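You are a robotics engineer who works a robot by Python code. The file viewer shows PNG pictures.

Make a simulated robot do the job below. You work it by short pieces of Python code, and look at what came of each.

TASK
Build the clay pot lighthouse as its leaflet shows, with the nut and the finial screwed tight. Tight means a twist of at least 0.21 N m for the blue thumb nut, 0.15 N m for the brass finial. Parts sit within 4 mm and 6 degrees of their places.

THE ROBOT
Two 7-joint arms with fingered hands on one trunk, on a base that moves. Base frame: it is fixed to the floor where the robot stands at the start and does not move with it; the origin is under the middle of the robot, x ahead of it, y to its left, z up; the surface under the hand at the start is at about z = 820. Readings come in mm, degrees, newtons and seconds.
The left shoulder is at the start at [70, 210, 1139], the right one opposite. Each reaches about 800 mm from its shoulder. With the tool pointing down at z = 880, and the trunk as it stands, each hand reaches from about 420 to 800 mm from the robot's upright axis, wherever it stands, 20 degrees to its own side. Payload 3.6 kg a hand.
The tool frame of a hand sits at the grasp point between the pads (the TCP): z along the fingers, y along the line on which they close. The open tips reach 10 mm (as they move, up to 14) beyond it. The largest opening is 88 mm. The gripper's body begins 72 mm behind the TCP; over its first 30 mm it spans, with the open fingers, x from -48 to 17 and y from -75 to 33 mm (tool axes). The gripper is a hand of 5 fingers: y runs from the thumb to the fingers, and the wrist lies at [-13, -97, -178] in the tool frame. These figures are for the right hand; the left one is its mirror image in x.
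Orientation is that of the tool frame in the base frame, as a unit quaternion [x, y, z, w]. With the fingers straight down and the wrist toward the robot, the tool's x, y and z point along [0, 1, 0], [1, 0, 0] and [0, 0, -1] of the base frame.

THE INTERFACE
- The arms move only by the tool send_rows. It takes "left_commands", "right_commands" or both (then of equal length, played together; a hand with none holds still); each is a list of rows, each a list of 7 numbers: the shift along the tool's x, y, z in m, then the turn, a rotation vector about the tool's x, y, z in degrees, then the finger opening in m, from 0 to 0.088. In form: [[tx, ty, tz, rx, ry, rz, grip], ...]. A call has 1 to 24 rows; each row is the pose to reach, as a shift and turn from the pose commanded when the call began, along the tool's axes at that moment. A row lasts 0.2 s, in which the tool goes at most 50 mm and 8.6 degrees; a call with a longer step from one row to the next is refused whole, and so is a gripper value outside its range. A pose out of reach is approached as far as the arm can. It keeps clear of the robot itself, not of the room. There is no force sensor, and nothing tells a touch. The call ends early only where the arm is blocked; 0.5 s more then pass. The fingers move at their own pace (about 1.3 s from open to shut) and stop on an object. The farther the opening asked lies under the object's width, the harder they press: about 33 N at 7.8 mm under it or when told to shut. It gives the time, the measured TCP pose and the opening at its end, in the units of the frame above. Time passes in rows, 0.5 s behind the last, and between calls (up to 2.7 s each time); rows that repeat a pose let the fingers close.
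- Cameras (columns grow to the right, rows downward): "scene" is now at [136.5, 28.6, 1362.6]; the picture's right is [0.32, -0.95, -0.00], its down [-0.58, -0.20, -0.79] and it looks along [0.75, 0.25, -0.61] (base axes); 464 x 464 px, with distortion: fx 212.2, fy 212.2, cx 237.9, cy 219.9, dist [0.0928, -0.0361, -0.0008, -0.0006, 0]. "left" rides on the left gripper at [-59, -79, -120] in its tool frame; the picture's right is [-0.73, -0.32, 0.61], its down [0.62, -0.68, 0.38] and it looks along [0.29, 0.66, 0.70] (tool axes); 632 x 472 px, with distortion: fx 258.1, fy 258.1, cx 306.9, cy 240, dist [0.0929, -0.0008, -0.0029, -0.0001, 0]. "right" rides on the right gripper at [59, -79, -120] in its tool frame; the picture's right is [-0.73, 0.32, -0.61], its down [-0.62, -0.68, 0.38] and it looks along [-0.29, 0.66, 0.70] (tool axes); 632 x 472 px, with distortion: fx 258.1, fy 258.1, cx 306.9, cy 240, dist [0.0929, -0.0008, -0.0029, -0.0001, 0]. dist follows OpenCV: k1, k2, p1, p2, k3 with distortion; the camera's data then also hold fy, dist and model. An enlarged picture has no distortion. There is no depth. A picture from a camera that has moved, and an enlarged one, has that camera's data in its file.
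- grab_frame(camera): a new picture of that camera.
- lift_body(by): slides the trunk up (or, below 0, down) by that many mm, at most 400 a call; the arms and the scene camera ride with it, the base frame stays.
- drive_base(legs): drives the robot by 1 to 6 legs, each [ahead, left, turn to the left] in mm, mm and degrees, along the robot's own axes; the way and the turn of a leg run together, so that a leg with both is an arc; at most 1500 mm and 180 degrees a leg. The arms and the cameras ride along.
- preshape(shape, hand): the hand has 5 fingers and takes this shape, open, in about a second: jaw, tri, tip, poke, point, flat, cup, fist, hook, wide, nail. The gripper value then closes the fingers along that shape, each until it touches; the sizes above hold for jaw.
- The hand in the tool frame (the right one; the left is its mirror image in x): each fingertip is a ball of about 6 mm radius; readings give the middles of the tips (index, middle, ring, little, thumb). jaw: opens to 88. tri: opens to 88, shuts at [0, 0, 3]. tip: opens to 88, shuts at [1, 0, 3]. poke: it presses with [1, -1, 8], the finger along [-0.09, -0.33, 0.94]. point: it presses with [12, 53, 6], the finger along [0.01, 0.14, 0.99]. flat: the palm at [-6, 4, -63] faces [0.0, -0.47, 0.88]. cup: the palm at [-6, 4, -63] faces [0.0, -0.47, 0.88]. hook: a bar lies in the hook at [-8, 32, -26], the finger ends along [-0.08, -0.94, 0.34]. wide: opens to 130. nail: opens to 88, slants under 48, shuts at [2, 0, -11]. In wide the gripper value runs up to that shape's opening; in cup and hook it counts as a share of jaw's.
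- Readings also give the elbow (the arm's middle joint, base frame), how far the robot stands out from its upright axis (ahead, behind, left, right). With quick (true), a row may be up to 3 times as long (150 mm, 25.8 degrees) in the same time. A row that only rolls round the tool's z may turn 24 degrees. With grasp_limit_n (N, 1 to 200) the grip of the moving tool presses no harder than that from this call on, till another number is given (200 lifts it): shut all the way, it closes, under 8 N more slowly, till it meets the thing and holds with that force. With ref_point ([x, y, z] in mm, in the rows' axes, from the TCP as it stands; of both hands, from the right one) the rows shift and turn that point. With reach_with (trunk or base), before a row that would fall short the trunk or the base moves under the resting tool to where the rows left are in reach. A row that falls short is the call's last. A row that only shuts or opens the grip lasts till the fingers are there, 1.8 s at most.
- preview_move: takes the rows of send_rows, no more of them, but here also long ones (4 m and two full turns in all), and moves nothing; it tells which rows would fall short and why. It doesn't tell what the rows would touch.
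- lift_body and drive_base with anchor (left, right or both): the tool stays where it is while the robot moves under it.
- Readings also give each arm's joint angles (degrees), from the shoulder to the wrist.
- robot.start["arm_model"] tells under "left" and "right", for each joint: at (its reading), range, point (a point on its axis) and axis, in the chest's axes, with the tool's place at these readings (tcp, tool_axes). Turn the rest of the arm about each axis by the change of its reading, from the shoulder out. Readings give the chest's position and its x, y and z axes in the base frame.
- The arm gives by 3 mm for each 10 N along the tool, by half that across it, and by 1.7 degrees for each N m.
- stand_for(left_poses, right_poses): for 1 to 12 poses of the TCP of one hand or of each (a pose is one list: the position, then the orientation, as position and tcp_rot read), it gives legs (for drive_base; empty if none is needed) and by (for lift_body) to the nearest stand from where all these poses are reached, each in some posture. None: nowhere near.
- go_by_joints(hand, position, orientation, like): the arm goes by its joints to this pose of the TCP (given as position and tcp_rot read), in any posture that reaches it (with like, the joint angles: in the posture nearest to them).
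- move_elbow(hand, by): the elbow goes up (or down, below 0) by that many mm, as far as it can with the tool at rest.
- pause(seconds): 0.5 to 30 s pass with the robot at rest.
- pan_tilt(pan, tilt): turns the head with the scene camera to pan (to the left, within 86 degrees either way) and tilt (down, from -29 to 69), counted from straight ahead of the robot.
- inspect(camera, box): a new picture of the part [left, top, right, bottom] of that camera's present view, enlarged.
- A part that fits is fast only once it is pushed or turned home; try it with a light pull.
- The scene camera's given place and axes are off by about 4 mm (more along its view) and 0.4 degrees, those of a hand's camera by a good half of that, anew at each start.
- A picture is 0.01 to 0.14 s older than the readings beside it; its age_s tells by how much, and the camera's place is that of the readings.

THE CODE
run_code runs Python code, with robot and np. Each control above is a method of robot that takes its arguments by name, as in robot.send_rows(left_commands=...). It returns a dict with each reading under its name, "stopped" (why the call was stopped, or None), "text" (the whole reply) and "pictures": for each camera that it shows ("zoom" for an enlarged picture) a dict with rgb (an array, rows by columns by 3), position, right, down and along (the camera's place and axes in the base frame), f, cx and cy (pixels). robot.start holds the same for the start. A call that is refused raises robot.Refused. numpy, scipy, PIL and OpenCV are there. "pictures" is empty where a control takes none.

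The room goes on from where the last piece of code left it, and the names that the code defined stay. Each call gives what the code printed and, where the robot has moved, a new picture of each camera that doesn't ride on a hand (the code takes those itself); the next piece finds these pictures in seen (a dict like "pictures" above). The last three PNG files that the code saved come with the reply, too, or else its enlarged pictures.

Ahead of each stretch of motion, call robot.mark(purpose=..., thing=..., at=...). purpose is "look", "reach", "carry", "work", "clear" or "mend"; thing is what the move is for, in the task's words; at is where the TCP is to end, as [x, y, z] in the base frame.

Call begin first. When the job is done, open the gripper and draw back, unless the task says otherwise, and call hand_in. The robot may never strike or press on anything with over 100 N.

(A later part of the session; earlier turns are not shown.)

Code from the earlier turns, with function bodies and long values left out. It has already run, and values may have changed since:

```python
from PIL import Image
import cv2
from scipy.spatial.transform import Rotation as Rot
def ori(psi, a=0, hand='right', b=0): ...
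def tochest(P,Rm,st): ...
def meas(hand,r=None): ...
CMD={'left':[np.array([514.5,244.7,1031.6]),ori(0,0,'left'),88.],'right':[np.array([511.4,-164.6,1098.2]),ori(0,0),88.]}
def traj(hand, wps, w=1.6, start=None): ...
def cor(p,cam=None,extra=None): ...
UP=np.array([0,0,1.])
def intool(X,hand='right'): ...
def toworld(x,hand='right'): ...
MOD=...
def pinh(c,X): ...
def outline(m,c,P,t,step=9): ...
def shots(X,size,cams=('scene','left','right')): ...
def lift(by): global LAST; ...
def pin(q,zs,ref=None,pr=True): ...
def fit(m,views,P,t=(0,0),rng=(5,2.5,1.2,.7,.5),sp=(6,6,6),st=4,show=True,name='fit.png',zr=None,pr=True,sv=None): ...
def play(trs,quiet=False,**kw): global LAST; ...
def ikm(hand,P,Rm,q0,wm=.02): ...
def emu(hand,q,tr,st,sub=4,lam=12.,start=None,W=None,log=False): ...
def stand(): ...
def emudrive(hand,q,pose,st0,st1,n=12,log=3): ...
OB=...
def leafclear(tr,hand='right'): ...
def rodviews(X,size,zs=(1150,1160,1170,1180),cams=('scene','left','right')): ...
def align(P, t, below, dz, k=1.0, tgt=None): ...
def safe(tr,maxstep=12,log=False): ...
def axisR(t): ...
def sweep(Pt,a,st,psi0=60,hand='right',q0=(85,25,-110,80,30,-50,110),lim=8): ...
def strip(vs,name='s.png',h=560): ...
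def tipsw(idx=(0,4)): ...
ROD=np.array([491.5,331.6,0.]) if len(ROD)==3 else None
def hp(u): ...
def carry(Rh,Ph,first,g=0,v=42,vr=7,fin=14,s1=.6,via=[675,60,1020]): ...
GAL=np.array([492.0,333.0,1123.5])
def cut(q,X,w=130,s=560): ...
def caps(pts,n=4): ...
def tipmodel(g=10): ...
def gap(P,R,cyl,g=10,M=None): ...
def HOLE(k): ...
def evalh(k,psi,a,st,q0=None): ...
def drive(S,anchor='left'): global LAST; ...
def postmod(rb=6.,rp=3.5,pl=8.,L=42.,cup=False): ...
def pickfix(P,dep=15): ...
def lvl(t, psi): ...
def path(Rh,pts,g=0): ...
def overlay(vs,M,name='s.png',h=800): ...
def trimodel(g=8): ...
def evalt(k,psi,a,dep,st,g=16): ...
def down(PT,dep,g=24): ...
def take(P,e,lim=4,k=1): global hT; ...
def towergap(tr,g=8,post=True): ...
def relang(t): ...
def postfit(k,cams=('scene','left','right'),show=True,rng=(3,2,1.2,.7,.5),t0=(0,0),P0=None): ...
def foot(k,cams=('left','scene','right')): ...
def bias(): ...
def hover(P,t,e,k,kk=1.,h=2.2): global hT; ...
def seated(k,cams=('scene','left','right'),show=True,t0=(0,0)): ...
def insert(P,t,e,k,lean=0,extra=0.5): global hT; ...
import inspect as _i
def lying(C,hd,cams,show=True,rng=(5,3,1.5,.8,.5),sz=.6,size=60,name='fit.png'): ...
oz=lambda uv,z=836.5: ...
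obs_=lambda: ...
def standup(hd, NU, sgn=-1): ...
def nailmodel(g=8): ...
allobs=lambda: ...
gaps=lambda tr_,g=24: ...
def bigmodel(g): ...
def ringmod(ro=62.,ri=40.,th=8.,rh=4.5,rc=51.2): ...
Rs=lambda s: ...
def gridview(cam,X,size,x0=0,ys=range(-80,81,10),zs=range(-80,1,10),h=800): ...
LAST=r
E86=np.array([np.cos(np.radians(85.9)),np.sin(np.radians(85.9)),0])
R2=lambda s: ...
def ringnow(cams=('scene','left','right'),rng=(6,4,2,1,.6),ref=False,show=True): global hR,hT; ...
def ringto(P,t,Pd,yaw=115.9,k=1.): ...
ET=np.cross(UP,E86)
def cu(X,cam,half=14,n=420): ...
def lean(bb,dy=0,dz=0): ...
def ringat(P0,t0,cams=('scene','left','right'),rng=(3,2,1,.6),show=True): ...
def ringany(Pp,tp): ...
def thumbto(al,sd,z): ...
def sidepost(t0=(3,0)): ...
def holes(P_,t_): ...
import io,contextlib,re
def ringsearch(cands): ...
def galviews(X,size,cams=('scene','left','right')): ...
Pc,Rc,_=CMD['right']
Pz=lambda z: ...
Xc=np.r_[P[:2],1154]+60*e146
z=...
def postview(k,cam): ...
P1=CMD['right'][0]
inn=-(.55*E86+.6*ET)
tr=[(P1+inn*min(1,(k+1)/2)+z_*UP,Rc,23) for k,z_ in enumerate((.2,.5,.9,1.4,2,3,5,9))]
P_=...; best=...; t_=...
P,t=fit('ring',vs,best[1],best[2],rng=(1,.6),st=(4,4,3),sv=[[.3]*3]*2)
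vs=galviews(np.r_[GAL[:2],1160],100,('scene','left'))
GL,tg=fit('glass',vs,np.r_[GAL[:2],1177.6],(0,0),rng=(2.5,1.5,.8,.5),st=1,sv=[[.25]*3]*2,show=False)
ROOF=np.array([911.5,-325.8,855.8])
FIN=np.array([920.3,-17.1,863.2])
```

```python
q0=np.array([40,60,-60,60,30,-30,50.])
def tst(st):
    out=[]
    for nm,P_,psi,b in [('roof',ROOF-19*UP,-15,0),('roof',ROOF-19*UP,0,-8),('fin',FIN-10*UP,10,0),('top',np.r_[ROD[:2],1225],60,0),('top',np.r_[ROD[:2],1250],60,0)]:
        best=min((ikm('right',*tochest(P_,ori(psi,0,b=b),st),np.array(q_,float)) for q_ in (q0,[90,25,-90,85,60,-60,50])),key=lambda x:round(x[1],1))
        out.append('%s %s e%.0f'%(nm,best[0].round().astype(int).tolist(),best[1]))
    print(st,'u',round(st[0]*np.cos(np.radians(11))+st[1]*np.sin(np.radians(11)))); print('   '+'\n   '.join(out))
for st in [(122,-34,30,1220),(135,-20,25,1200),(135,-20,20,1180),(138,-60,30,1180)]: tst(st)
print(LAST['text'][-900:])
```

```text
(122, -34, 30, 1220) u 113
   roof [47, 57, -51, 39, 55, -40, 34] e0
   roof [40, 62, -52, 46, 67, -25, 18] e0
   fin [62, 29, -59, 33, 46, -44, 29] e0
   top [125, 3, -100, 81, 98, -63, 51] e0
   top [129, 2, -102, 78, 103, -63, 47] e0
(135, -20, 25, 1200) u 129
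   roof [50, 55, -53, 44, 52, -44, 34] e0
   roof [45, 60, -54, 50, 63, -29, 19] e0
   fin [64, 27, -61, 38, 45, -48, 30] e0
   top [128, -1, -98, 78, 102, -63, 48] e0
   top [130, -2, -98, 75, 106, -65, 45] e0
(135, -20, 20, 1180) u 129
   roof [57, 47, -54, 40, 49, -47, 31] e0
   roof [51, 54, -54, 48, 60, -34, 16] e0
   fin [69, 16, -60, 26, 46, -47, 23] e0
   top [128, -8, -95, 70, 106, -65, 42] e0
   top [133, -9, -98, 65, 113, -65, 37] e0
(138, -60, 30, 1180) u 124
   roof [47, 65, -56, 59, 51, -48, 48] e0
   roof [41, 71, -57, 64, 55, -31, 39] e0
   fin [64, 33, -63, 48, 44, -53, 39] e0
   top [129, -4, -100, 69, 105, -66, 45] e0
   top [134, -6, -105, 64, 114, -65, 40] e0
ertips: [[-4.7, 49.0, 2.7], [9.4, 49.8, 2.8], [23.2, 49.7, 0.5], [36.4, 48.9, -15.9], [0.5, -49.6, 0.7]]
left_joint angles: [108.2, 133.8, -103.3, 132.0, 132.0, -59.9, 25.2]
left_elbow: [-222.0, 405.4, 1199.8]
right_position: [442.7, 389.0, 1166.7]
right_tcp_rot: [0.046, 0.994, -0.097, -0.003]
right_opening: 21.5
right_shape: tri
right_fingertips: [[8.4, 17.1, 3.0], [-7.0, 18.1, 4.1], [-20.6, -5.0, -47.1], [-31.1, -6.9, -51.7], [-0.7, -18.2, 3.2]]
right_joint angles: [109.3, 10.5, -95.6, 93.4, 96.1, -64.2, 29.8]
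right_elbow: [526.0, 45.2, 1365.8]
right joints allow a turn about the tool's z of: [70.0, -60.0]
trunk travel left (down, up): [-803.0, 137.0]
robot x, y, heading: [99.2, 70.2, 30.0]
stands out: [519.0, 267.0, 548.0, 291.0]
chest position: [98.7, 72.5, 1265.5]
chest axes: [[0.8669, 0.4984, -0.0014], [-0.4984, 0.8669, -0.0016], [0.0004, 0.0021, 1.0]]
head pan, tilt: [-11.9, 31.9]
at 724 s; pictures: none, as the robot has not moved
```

```python
S=(128,-28,30,1222); tst(S); print(sweep(np.r_[ROD[:2],1218],0,S,q0=(120,3,-100,80,98,-63,51)))
OB['ringp']=(492,333,62,1145,1154)
Pc,Rc,_=CMD['right']
Rm1=ori(25,0); rv=Rot.from_matrix(Rm1@Rc.T).as_rotvec(); Rs=lambda s:Rot.from_rotvec(rv*s).as_matrix()@Rc
Pm=np.array([660,120,1130.])
w=[(Pc+[0,4,30],Rc,23,14),(Pc+[8,8,72],Rs(.03),23,22),([540,350,1245],Rs(.2),40,36),([630,220,1200],Rs(.65),70,42),(Pm,Rm1,86,40)]
trA=traj('right',w); print(len(trA),[min(round(gap(a,b,c_,M=trimodel(g))) for c_ in (OB['rod'],OB['glass'],OB['ringp'])) for a,b,g in trA],leafclear(trA)); o=emu('right',LAST['right_joint angles'],trA,stand(),log=4)
st0=stand(); ol=emudrive('left',LAST['left_joint angles'],meas('left'),st0,(S[0],S[1],S[2],st0[3]),log=4)
Pm2=Pm+[S[0]-st0[0],S[1]-st0[1],S[3]-st0[3]]; print(Pm2,leafclear([(Pm2,Rm1,86)]))
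for psi,b in ((-15,0),(-25,0),(-5,0)):
    Rp=ori(psi,0,b=b); t_=traj('right',[(ROOF+[-40,30,70],Rp,86,42),(ROOF+[0,0,15],Rp,86,25),(ROOF-[0,0,19],Rp,86,12)],start=[Pm2,Rm1,86]); o2=emu('right',o[-1][0],t_,S,start=[Pm2,Rm1,86]); print(psi,len(t_),max(x[2] for x in o2),max(x[1] for x in o2),o2[-1][0].round(),o2[-1][3].round())
```

```text
(128, -28, 30, 1222) u 120
   roof [45, 58, -52, 42, 55, -40, 35] e0
   roof [39, 64, -53, 48, 67, -24, 20] e0
   fin [61, 32, -60, 39, 46, -45, 32] e0
   top [125, 4, -100, 84, 97, -63, 53] e0
   top [128, 4, -100, 80, 101, -64, 50] e0
([0, 140], array([ 126.,    4., -102.,   84.,   98.,  -61.,   53.]))
16 [12, 24, 34, 46, 51, 36, 30, 45, 62, 70, 89, 116, 140, 147, 149, 151] (62, 223)
   [110.  10. -95.  93.  97. -65.  29.] err 0 step 0 [ 527.   43. 1367.]
   [114.  10. -91.  86. 102. -71.  26.] err 0 step 2 [ 516.   42. 1392.]
   [115.  27. -96.  94.  96. -70.  33.] err 0 step 6 [ 544.  -48. 1387.]
   [ 116.   51. -105.  112.   79.  -69.   55.] err 0 step 6 [ 543. -170. 1355.]
   [ 114.   62. -110.  121.   66.  -70.   69.] err 0 step 2 [ 528. -224. 1324.]
   [ 109.  133. -103.  130.  133.  -61.   24.] err 0 step 2 [-223.  407. 1199.]
   [ 110.  130. -103.  123.  134.  -65.   21.] err 0 step 2 [-216.  421. 1199.]
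   [ 111.  127. -104.  115.  136.  -69.   18.] err 0 step 2 [-208.  436. 1201.]
   [ 112.  125. -104.  108.  137.  -71.   15.] err 0 step 2 [-201.  449. 1203.]
[ 688.8   21.8 1086.5] (70, 213)
-15 17 8.8123768348256 0.00021882955500885948 [  75.   60. -120.   43.   89.  -25.   45.] [ 561. -315. 1164.]
-25 17 8.706719008586447 6.987194371860289e-05 [  76.   59. -121.   43.   80.  -31.   62.] [ 565. -307. 1164.]
-5 17 10.883724417941139 0.0005771026893400454 [  72.   61. -115.   40.  106.  -22.   18.] [ 557. -319. 1158.]
at 724 s; pictures: none, as the robot has not moved
```

```python
safe(trA,12)
robot.mark(purpose='clear',thing='red ring',at=Pm.tolist())
r=play({'right':trA})
robot.mark(purpose='reach',thing='red roof',at=(ROOF-19*UP).tolist())
drive(S[:3]); lift(round(S[3]-stand()[3]))
Rp=ori(-15,0)
tr=traj('right',[(ROOF+[-40,30,75],Rp,88,42),(ROOF+[0,0,18],Rp,88,22)]); safe(tr,12); print(leafclear(tr))
r=play({'right':tr}); print(r['right_fingertips'])
vs=shots(ROOF-14*UP,90,('scene','left','right')); strip(vs,'s.png',600)
```

```text
emu step 6.5 err 0.0 end [ 114.   62. -110.  121.   66.  -70.   69.]
16 rows; every row is in reach
right t 728.1 pos [ 659.6  118.  1128.1] err [-0.4 -2.  -1.9] rot err [0.05, 0.51, -0.09] open 81.7 q [118.7, 61.3, -116.0, 120.8, 66.9, -66.9, 70.1] elb [527.3, -223.6, 1338.2]
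stopped: None | chest [99.7, 70.8, 1268.6] base [99.1, 70.2, 30.0]
None (124.7, -25.3, 29.8, 1266.9) [174.1, 495.5, 1153.4] [686.7, 20.6, 1129.5] [111.4, 124.6, -103.9, 107.9, 137.4, -71.4, 15.0]
dz [('left', array([  0.4,  -0.9, -44.5])), ('right', array([  0.6,  -0.1, -44.3]))]
right t 732.1 pos [ 687.3   20.5 1085.2] err [ 0.4 -1.1 -0.2] rot err [-0.17, 0.38, 0.11] open 81.7 q [118.4, 61.4, -115.9, 120.9, 66.7, -67.0, 70.0] elb [556.3, -318.7, 1295.0]
stopped: None | chest [127.3, -26.1, 1224.8] base [124.6, -25.1, 29.8]
emu step 8.2 err 0.0 end [  85.   63. -126.   49.   88.  -27.   46.]
15 rows; every row is in reach
(76, 71)
right t 736.2 pos [ 911.8 -325.8  871.6] err [ 0.3  0.  -2.2] rot err [-0.19, 0.43, 0.3] open 87.2 q [79.9, 64.5, -116.9, 49.1, 81.8, -29.8, 46.6] elb [555.4, -329.2, 1185.0]
stopped: None | chest [129.1, -26.1, 1225.9] base [124.6, -25.1, 29.8]
[[7.0, 48.9, 3.7], [-7.0, 50.2, 3.5], [-20.6, -5.0, -47.1], [-31.1, -6.9, -51.7], [0.0, -49.8, 1.3]]
at 736 s; pictures: scene, s.png
```

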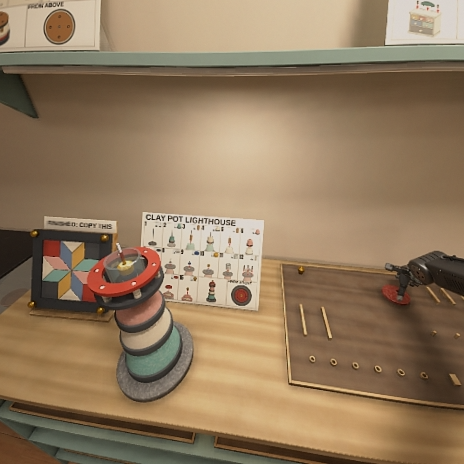

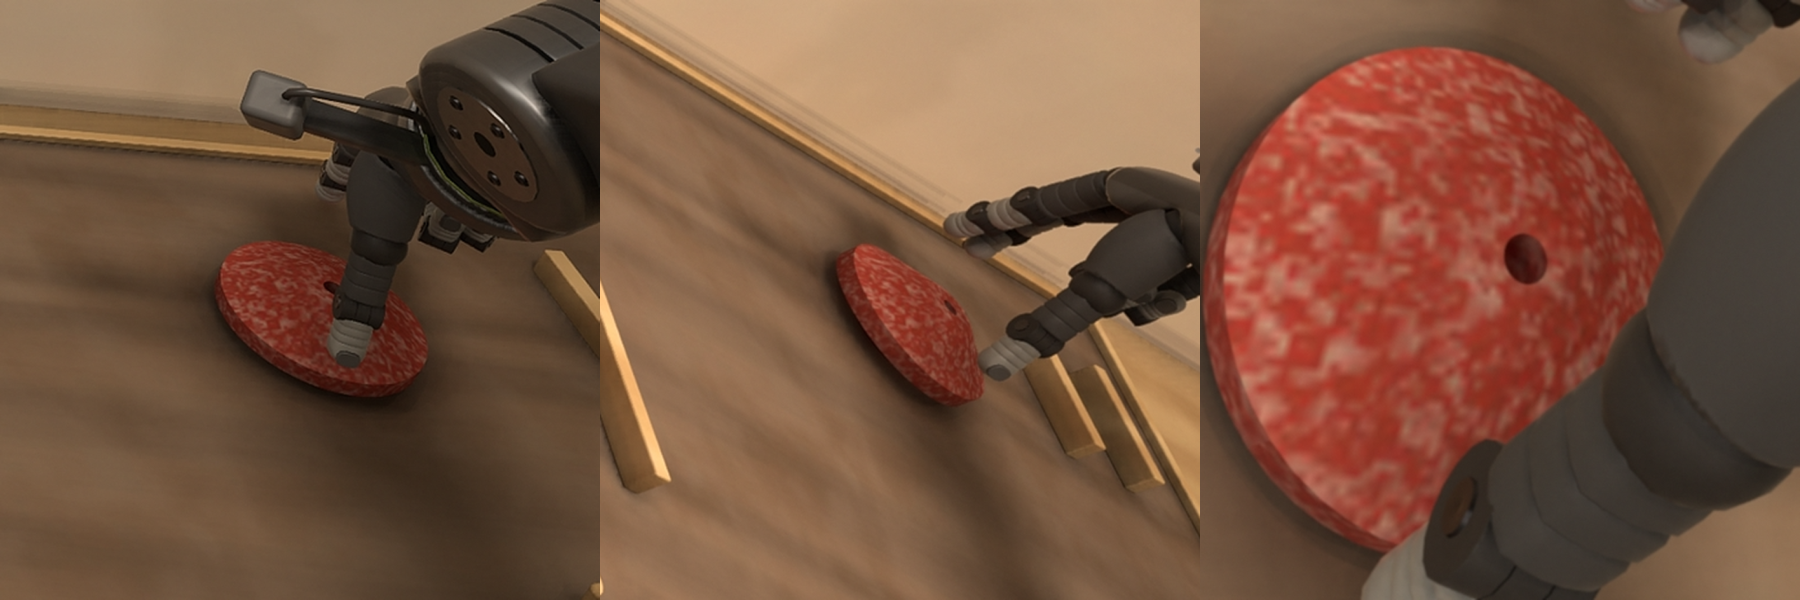

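```python
def roofmod(r=39,h1=14,e=8,rt=9,rh=3.6): return dict(pieces=[[(rt,0),(r,-h1),(r,-h1-e)]],circ=[(rh,0),(r,-h1)])
def score(m,vs,P0,t0=(0,0),**kw):
    f=io.StringIO()
    with contextlib.redirect_stdout(f): P_,t_=fit(m,vs,P0,t0,show=False,**kw)
    return sum(map(int,re.findall(r' (\d+)/',f.getvalue()))),P_,t_,f.getvalue()
res=[]
for r_ in (38,39,40):
  for h1 in (12,14,16):
    for e_ in (6,8):
        n,P_,t_,txt=score(roofmod(r_,h1,e_),vs,ROOF,rng=(5,3,1.5,.8),st=.3); res.append((n,r_,h1,e_,txt))
for x in sorted(res)[::-1][:5]: print(x)
_,r_,h1,e_,_=max(res); RF,t_=fit(roofmod(r_,h1,e_),vs,ROOF,(0,0),rng=(5,3,1.5,.8),st=.3)
```

```text
(644, 39, 14, 8, "fit [911.55, -325.74, 855.91] tilt [-0.06, 0.03] ['scene 195/224 [-0.8 -1.3  0.4]', 'left 117/200 [-1.6 -1.6 -1.8]', 'right 332/510 [0.4 0.5 0.2]']\n")
(615, 39, 16, 8, "fit [911.59, -325.76, 857.84] tilt [-0.06, 0.04] ['scene 187/224 [-0.8 -1.2  0.5]', 'left 118/200 [-1.4 -1.9 -1.8]', 'right 310/510 [0.4 0.5 0.2]']\n")
(606, 39, 12, 8, "fit [911.57, -325.74, 853.88] tilt [-0.07, 0.03] ['scene 183/224 [-0.7 -1.3  0.4]', 'left 118/199 [-1.6 -1.6 -1.7]', 'right 305/510 [0.4 0.5 0.1]']\n")
(493, 38, 14, 8, "fit [909.68, -323.68, 858.89] tilt [-0.13, -0.49] ['scene 90/220 [-1.8 -0.8  0.3]', 'left 80/196 [-2.5 -0.1 -3.4]', 'right 323/510 [0.7 0.2 0.5]']\n")
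(486, 38, 12, 8, "fit [909.74, -323.69, 856.87] tilt [-0.16, -0.47] ['scene 95/219 [-1.8 -0.8  0.3]', 'left 87/196 [-2.4 -0.2 -3.4]', 'right 304/510 [0.7 0.2 0.5]']\n")
fit [911.55, -325.74, 855.91] tilt [-0.06, 0.03] ['scene 195/224 [-0.8 -1.3  0.4]', 'left 117/200 [-1.6 -1.6 -1.8]', 'right 332/510 [0.4 0.5 0.2]']
at 736 s; pictures: fit.png
```

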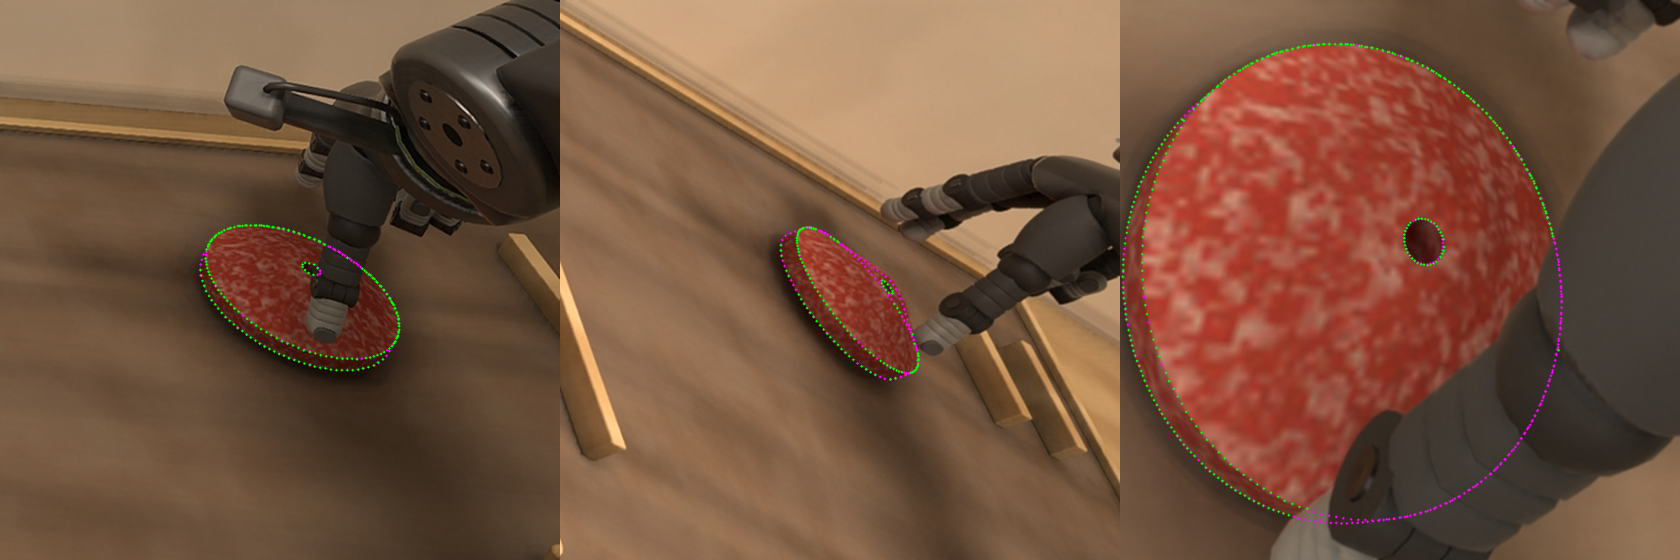

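```python
MOD['roof']=roofmod(39,14,8,8,3.5)
Pc,Rc,_=CMD['right']; Xr=RF+[.4,.5,.2]-18*UP; print(intool(Xr))
d=Rc@(intool(Xr)-[0,.3,2.4]); P2=Pc+d
r=play({'right':traj('right',[(Pc+d*[1,1,.5],Rc,88,10),(P2,Rc,88,6)])}); print(r['right_fingertips'],tipsw())
vs=shots(RF-14*UP,90,('scene','left','right')); RF2,t_=fit('roof',vs,RF,(0,0),rng=(3,1.5,.8),st=.3); print(intool(RF2-18*UP))
```

```text
[ 0.8  0.2 33.5]
right t 737.7 pos [ 911.7 -325.9  840.1] err [ 0.1 -0.8 -2.6] rot err [-0.26, 0.52, 0.21] open 87.2 q [73.3, 60.7, -115.0, 42.7, 86.2, -26.1, 43.9] elb [559.1, -314.1, 1163.7]
stopped: None | chest [129.2, -26.0, 1225.9] base [124.6, -25.2, 29.8]
[[7.0, 48.9, 3.7], [-7.0, 50.2, 3.5], [-20.6, -5.0, -47.1], [-31.1, -6.9, -51.7], [0.0, -49.8, 1.3]] [array([ 960.7, -331.6,  836. ]), array([ 863.5, -313.2,  839.2])]
fit [911.25, -326.7, 855.37] tilt [-0.11, 0.07] ['scene 155/224 [-0.1 -0.5  0.6]', 'left 112/200 [-0.8 -1.1 -1.2]', 'right 273/503 [0.1 0.2 0. ]']
[-0.9 -0.2  2.7]
at 738 s; pictures: scene, fit.png
```

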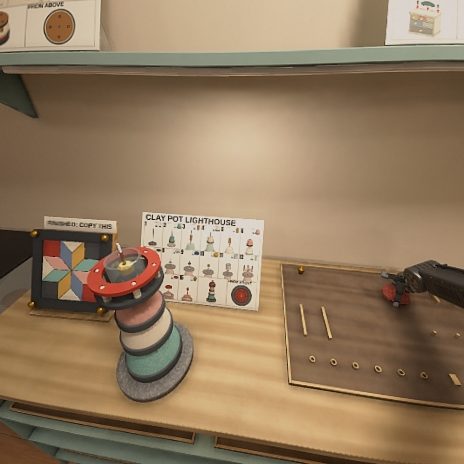

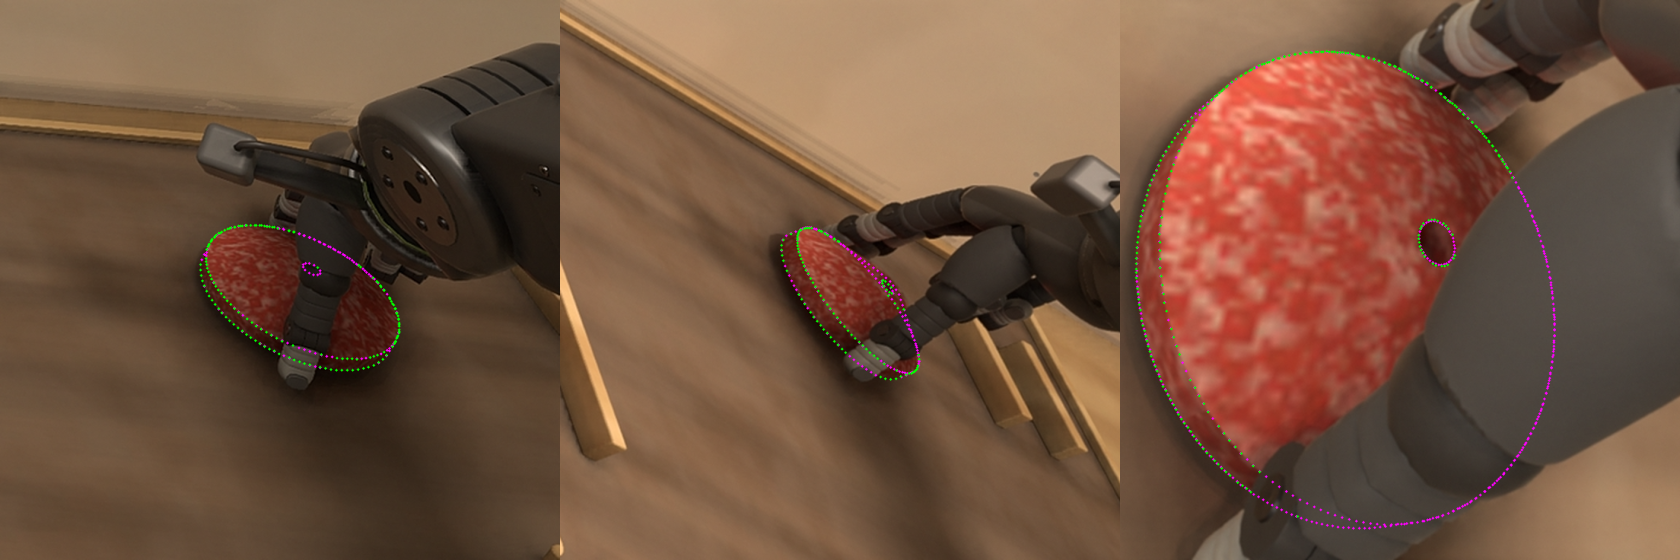

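```python
Pc,Rc,_=CMD['right']; R3=Rc@Rot.from_euler('x',-1.1,degrees=True).as_matrix(); P3=Pc+Rc@np.array([-.5,0,.1])
r=play({'right':[(P3,R3,88),(P3,R3,0)]},grasp_limit_n=8); print(r['right_fingertips'],tipsw())
robot.mark(purpose='carry',thing='red roof',at=np.r_[ROD[:2],1184].tolist())
r=play({'right':[(P3+np.array([-.2,0,1])*z,R3,0) for z in (2,7,14,23,30)]}); print(r['right_fingertips'])
P0=RF2+[-6,0,30]; vs=shots(P0-14*UP,90,('scene','left','right')); P,t=fit('roof',vs,P0,(0,0),rng=(5,3,1.5,.8),st=5); hT=intool(P); print(hT)
```

```text
right t 739.0 pos [ 910.9 -326.1  839.5] err [-0.6 -0.6 -3.1] rot err [-0.28, 0.48, 0.29] open 73.3 q [74.0, 61.5, -116.3, 44.8, 82.4, -24.9, 48.3] elb [557.8, -315.0, 1165.7]
stopped: None | chest [129.1, -26.0, 1225.9] base [124.6, -25.2, 29.8]
[[7.9, 41.6, 4.5], [-7.3, 41.6, 2.6], [-21.6, -6.3, -48.2], [-30.6, -6.6, -54.1], [0.3, -41.8, 3.0]] [array([ 953.2, -329.1,  835.5]), array([ 870.6, -315.2,  836. ])]
right t 740.6 pos [ 904.9 -324.9  870.2] err [-0.6  0.6 -2.4] rot err [-0.05, 0.37, 0.21] open 73.4 q [84.1, 66.3, -122.7, 54.2, 76.9, -28.3, 53.9] elb [551.5, -338.0, 1191.5]
stopped: None | chest [127.7, -27.4, 1220.5] base [124.6, -25.1, 29.8]
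[[7.6, 40.8, 4.1], [-8.0, 42.3, 3.1], [-21.4, -4.7, -55.7], [-31.9, -5.0, -60.3], [0.3, -41.8, 3.0]]
fit [905.59, -325.78, 885.49] tilt [-0.47, 0.15] ['scene 142/226 [-0.6 -0.1 -0.2]', 'left 100/204 [-1.  -0.9 -2. ]', 'right 262/505 [0.3 0.2 0.3]']
[ -0.7   1.1 -15.3]
at 741 s; pictures: scene, fit.png
```

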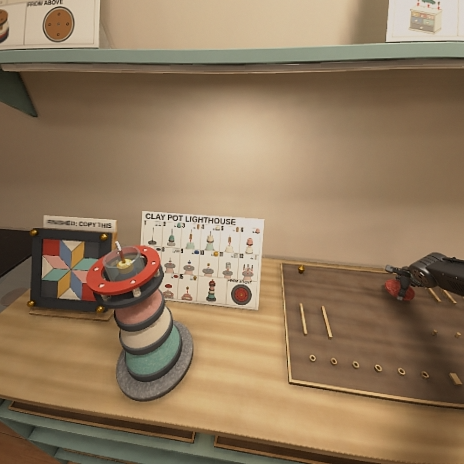

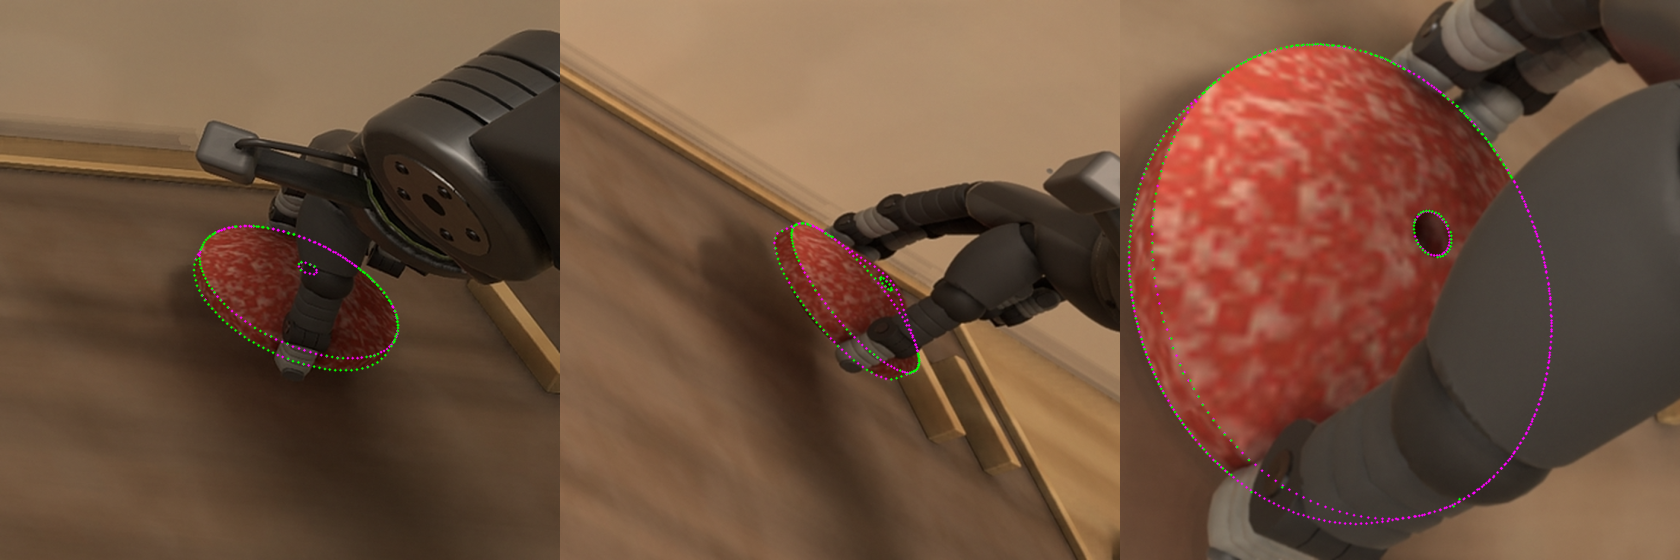

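```python
Pc,Rc,_=CMD['right']
Rh=lvl(t,80); Ph=np.r_[ROD[:2],1210+28+11]-Rh@hT
wps=path(Rh,[(Pc+[-45,20,45],.05,26),([730,-60,1070],.45,38),([600,215,1228],.92,38),(Ph+[22,-28,3],1,26),(Ph,1,14)])
tr=traj('right',wps); print(len(tr),leafclear([(a,b,78) for a,b,_ in tr])); safe(tr,12,log=4)
print([(round(np.hypot(*(a-ROD)[:2])),round(a[2])) for a,b,_ in tr[-9:]])
```

```text
29 (72, 85)
   [  86.   68. -123.   58.   74.  -29.   56.] err 0 step 4 [ 542. -347. 1196.]
   [ 101.   83. -120.   90.   58.  -45.   58.] err 0 step 7 [ 491. -406. 1218.]
   [ 108.   83. -114.  110.   61.  -56.   51.] err 0 step 4 [ 492. -405. 1229.]
   [ 114.   72. -109.  118.   72.  -62.   47.] err 0 step 4 [ 528. -363. 1262.]
   [ 117.   53. -102.  112.   86.  -62.   39.] err 0 step 5 [ 563. -278. 1311.]
   [117.  32. -94.  95. 100. -63.  24.] err 0 step 5 [ 569. -170. 1347.]
   [118.  17. -92.  88. 101. -62.  26.] err 0 step 4 [ 550.  -95. 1361.]
   [118.   9. -92.  82. 101. -61.  28.] err 0 step 1 [ 532.  -54. 1365.]
   [118.   9. -92.  82. 101. -61.  28.] err 0 step 1 [ 532.  -54. 1365.]
emu step 8.7 err 0.0 end [118.   9. -92.  82. 101. -61.  28.]
29 rows; every row is in reach
[(156, 1226), (129, 1230), (103, 1232), (78, 1234), (52, 1236), (31, 1236), (17, 1235), (5, 1234), (1, 1234)]
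at 741 s; pictures: scene
```

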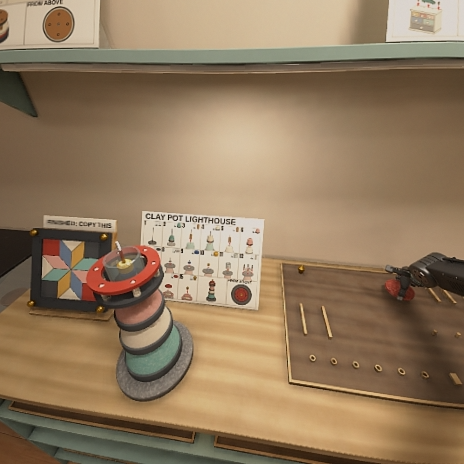

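```python
r=play({'right':tr[:24]}); print(r['right_fingertips'])
P0=toworld(hT); vs=shots(P0-14*UP,90,('scene','left','right')); P,t=fit('roof',vs,P0,(0,0),rng=(5,3,1.5,.8),st=5,name='f1.png'); print(intool(P))
if np.hypot(*t)<5 and P[2]>1244:
    hT=intool(P); r=play({'right':tr[24:]})
    strip(shots(np.r_[ROD[:2],1215],70,('scene','left','right')),'s.png',560)
```

```text
right t 746.7 pos [ 542.7  272.4 1233. ] err [ 0.2 -1.5 -0.8] rot err [-0.3, 0.6, 0.07] open 71.9 q [117.7, 21.3, -91.9, 90.6, 101.1, -62.8, 26.0] elb [561.2, -117.7, 1357.8]
stopped: None | chest [127.7, -23.7, 1222.3] base [124.6, -25.1, 29.8]
[[7.6, 40.8, 4.1], [-8.0, 42.3, 3.1], [-21.4, -4.7, -55.7], [-31.9, -5.0, -60.3], [0.3, -41.8, 3.0]]
fit [543.3, 274.15, 1249.65] tilt [-0.24, 0.87] ['scene 273/368 [-0.8 -0.4 -0.5]', 'left 70/165 [ 0.   0.1 -0.5]', 'right 268/504 [0.4 0.2 0.5]']
[  0.1   2.  -16.6]
right t 748.2 pos [ 490.6  330.4 1234.4] err [-0.4 -1.8  0.7] rot err [-0.13, 0.08, 0.01] open 71.9 q [118.0, 9.5, -91.2, 83.7, 100.2, -61.8, 29.1] elb [538.6, -59.1, 1365.5]
stopped: None | chest [126.7, -24.4, 1222.1] base [124.6, -25.2, 29.8]
at 748 s; pictures: scene, f1.png, s.png
```

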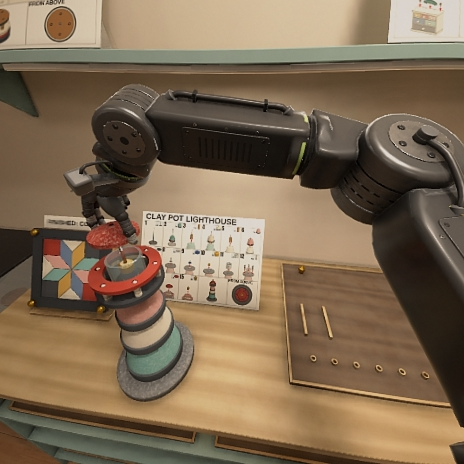

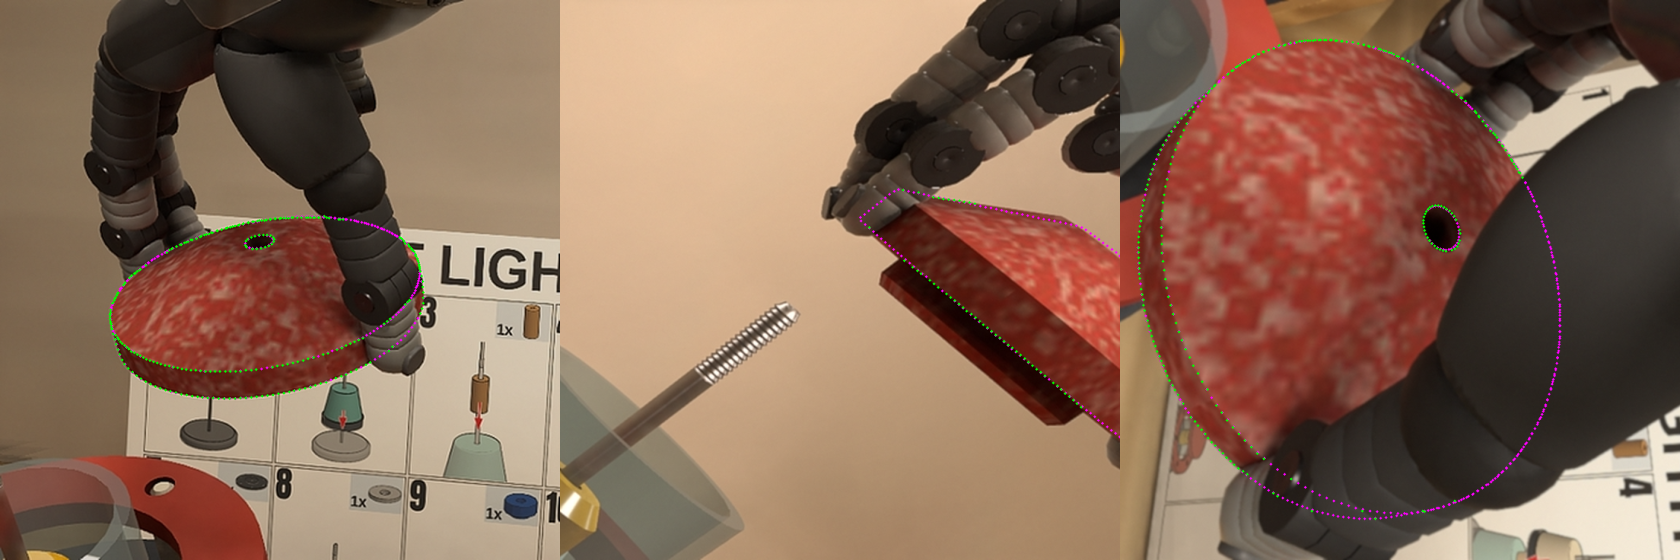

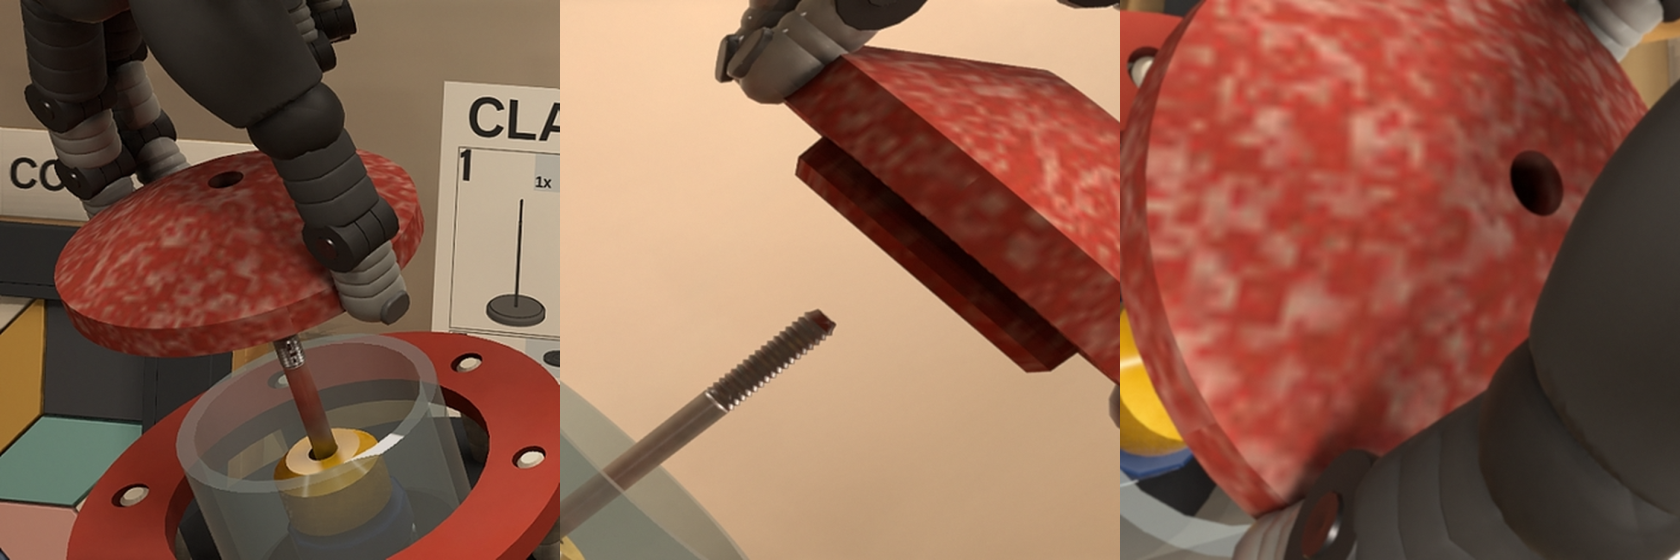

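```python
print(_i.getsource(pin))
def roofmod2(rt=12,rs=26.4): return dict(pieces=[[(rt,0),(39,-14),(39,-22)],[(rs,-22),(rs,-26.5),(rs-1.4,-28)]],circ=[(3.5,0),(39,-14)])
P0=toworld(hT)
vs=rodviews(P0-14*UP,100,zs=(1166,1172,1180,1186),cams=('scene','left'))+shots(P0-14*UP,90,('right',))
SV=[[.2,.2,.6],[.2,.2,.6],[1.5]*3]
for rt in (10,12,14):
    for rs in (26,26.5): print(rt,rs,score(roofmod2(rt,rs),vs,P0,rng=(4,2,1,.6),st=5,sv=SV)[3],end='')
MOD['roof']=roofmod2(); P,t=fit('roof',vs,P0,(0,0),rng=(4,2,1,.6),st=5,sv=SV); print('hole mouth - rod',(P+axisR(t)@[0,0,-28]-ROD).round(2).tolist())
```

```text
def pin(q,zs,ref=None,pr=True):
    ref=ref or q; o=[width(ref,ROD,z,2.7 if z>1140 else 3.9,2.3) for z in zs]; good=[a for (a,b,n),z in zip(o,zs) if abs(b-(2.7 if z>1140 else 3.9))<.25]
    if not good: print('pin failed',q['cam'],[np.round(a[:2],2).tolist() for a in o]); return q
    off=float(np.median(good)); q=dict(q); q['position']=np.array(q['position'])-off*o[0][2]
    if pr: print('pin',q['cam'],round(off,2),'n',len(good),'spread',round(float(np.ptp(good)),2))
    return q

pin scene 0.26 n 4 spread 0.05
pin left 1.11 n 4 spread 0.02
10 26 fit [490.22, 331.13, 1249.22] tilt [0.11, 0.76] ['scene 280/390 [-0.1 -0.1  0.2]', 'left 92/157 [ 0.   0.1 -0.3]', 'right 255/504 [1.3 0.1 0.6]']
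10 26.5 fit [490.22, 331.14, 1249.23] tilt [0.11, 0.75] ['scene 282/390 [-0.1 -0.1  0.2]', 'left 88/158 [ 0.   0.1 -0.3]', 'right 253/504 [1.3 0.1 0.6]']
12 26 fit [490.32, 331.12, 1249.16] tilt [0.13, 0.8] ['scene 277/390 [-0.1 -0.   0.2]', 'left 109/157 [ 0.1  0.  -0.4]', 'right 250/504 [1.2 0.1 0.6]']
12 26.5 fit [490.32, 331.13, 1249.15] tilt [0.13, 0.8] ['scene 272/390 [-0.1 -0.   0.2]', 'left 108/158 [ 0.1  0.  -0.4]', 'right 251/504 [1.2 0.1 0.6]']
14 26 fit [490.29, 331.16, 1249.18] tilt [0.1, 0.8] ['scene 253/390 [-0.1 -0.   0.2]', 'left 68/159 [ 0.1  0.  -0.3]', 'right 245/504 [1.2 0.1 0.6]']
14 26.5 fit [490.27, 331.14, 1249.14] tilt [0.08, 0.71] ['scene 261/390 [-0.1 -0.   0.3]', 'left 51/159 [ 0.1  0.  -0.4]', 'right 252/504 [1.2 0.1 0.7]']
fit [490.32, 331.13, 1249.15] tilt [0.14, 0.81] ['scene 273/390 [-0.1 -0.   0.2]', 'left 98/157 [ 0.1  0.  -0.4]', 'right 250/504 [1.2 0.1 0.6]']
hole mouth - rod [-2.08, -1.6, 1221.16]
at 748 s; pictures: fit.png
```

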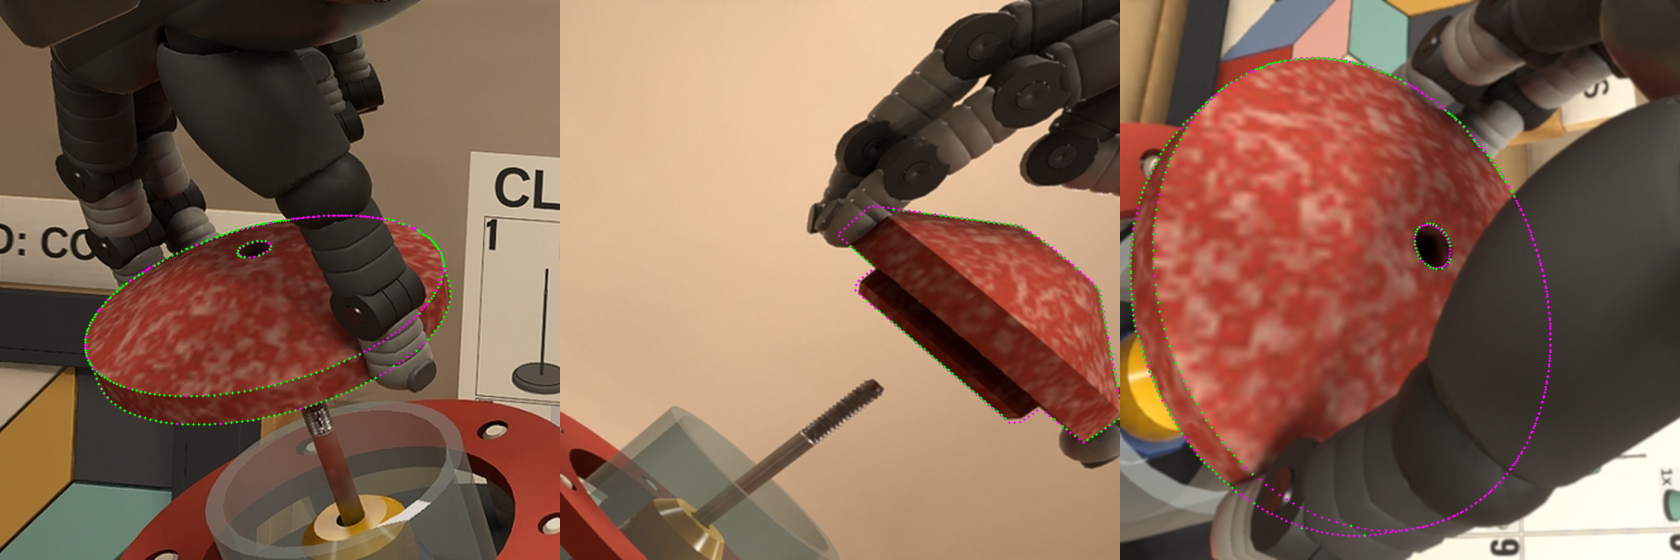

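```python
MOD['roof']=roofmod2(12,25.5); hT=intool(P)
P1,R1=align(P,t,28,8.8)
r=play({'right':traj('right',[(P1,R1,0,4,3)])})
def rooffit(P0,t0=(0,0)):
    vs=rodviews(P0-14*UP,100,zs=(1166,1172,1180,1186),cams=('scene','left'))+shots(P0-14*UP,90,('right',))
    P,t=fit('roof',vs,P0,t0,rng=(3,2,1,.6),st=5,sv=SV); print('hole mouth - rod',(P+axisR(t)@[0,0,-28]-ROD).round(2).tolist(),'in tool',intool(P)); return P,t
P,t=rooffit(toworld(hT))
```

```text
right t 750.1 pos [ 492.6  332.7 1225.7] err [-0.3 -1.1  0.8] rot err [0.1, 0.65, 0.35] open 71.9 q [117.2, 9.5, -91.7, 84.3, 99.2, -61.0, 28.9] elb [541.4, -56.3, 1361.7]
stopped: None | chest [126.6, -24.3, 1222.1] base [124.6, -25.2, 29.8]
pin scene 0.6 n 4 spread 0.0
pin left 1.32 n 4 spread 0.0
fit [492.03, 332.62, 1240.04] tilt [0.09, 0.38] ['scene 282/390 [-0.1 -0.   0.3]', 'left 109/162 [ 0.1  0.  -0.4]', 'right 253/504 [ 0.8 -0.6  0.5]']
hole mouth - rod [-0.16, -0.14, 1212.04] in tool [  0.6   0.1 -14.3]
at 750 s; pictures: scene, fit.png
```

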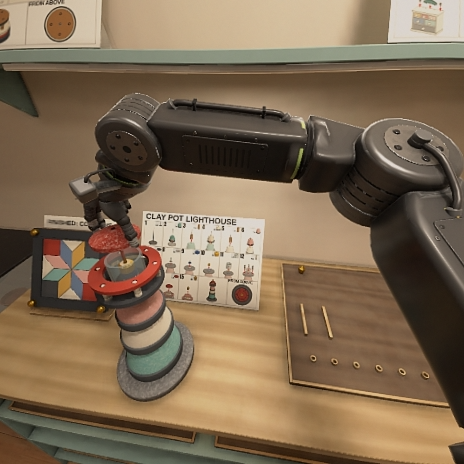

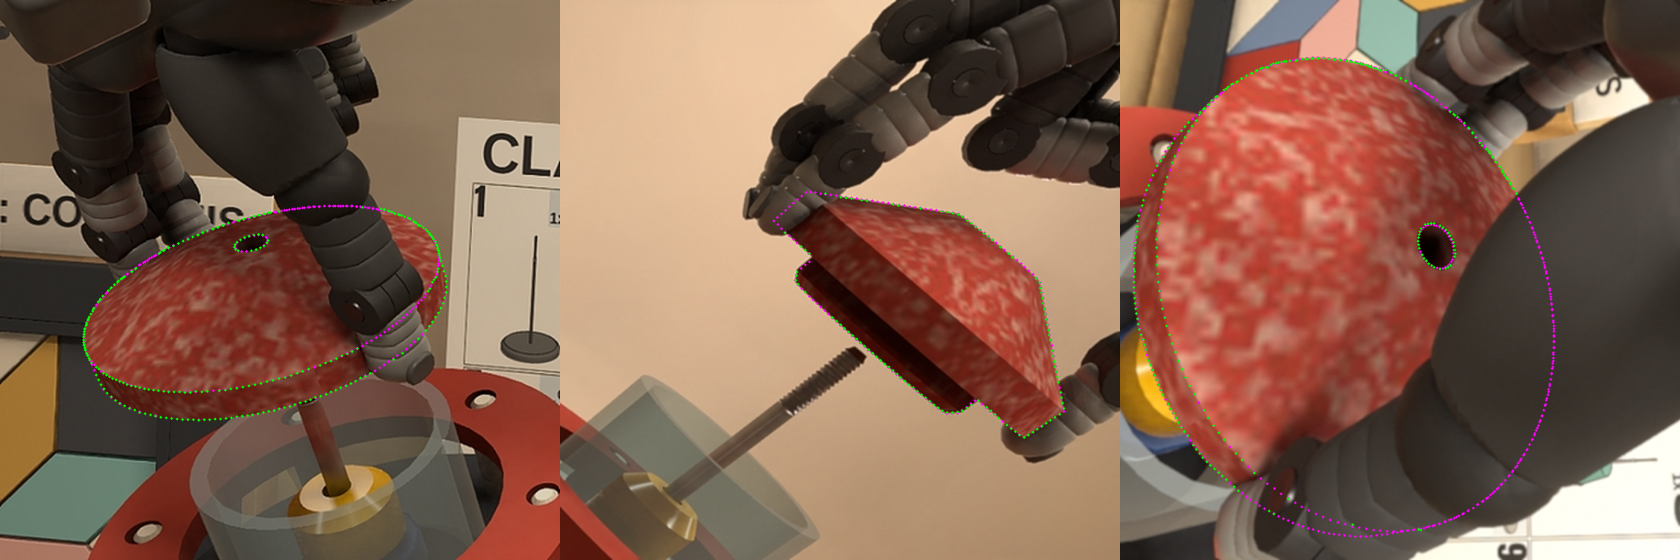

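```python
hT=intool(P); P1,R1=align(P,t,28,6.,k=.7); Pq=P
r=play({'right':traj('right',[(P1+4.5*UP,R1,0,1.5),(P1,R1,0,2)],w=1.2)})
P,t=rooffit(Pq-6*UP)
if P[2]<Pq[2]-5 and np.hypot(*t)<2:
    Pq=P; Pc,Rc,_=CMD['right']; dz=P[2]-1208
    r=play({'right':traj('right',[(Pc-dz*UP,Rc,0,6)],w=1.4)})
    vs=galviews(Pq-(dz+14)*UP,110,('scene','left')); P,t=fit('roof',vs,Pq-dz*UP,(0,0),rng=(3,2,1,.6),st=5,sv=[[.25]*3]*2); GL,tg=fit('glass',vs,np.r_[GAL[:2],1177.6],(0,0),rng=(2.5,1.5,.8,.5),st=1,sv=[[.25]*3]*2,show=False); print(P-GL)
```

```text
right t 751.5 pos [ 493.7  331.9 1218.4] err [ 0.7 -2.  -0.5] rot err [-0.37, 0.16, 0.34] open 71.9 q [116.9, 9.4, -92.2, 84.8, 98.3, -60.8, 29.3] elb [540.4, -56.4, 1361.2]
stopped: None | chest [126.6, -24.3, 1222.1] base [124.6, -25.2, 29.8]
pin scene 0.65 n 4 spread 0.02
pin left 1.42 n 4 spread 0.02
fit [492.41, 332.44, 1233.84] tilt [-0.29, -0.25] ['scene 279/389 [-0.1 -0.   0.4]', 'left 112/160 [ 0.1  0.  -0.4]', 'right 254/504 [ 0.3 -1.   0.6]']
hole mouth - rod [0.53, -0.5, 1205.84] in tool [  1.2   0.5 -15.4]
right t 753.0 pos [ 493.4  332.6 1194. ] err [ 0.4 -1.3  0.9] rot err [-0.37, 0.16, 0.34] open 70.4 q [115.8, 9.8, -94.9, 87.4, 96.3, -57.6, 31.5] elb [543.8, -55.3, 1353.1]
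stopped: None | chest [126.7, -24.2, 1222.2] base [124.6, -25.1, 29.8]
ref scene [-1.07, -0.29, -0.11]
ref left [1.13, 0.16, -1.2]
fit [492.92, 333.2, 1209.46] tilt [0.12, 1.21] ['scene 247/386 [-0.1 -0.  -0.1]', 'left 102/150 [0.1 0.  0.1]']
fit [491.86, 332.82, 1177.69] tilt [-0.08, 0.09] ['scene 157/483 [ 0.1 -0.1 -0.1]', 'left 246/467 [-0.1  0.1  0.1]']
[ 1.1  0.4 31.8]
at 753 s; pictures: scene, fit.png
```

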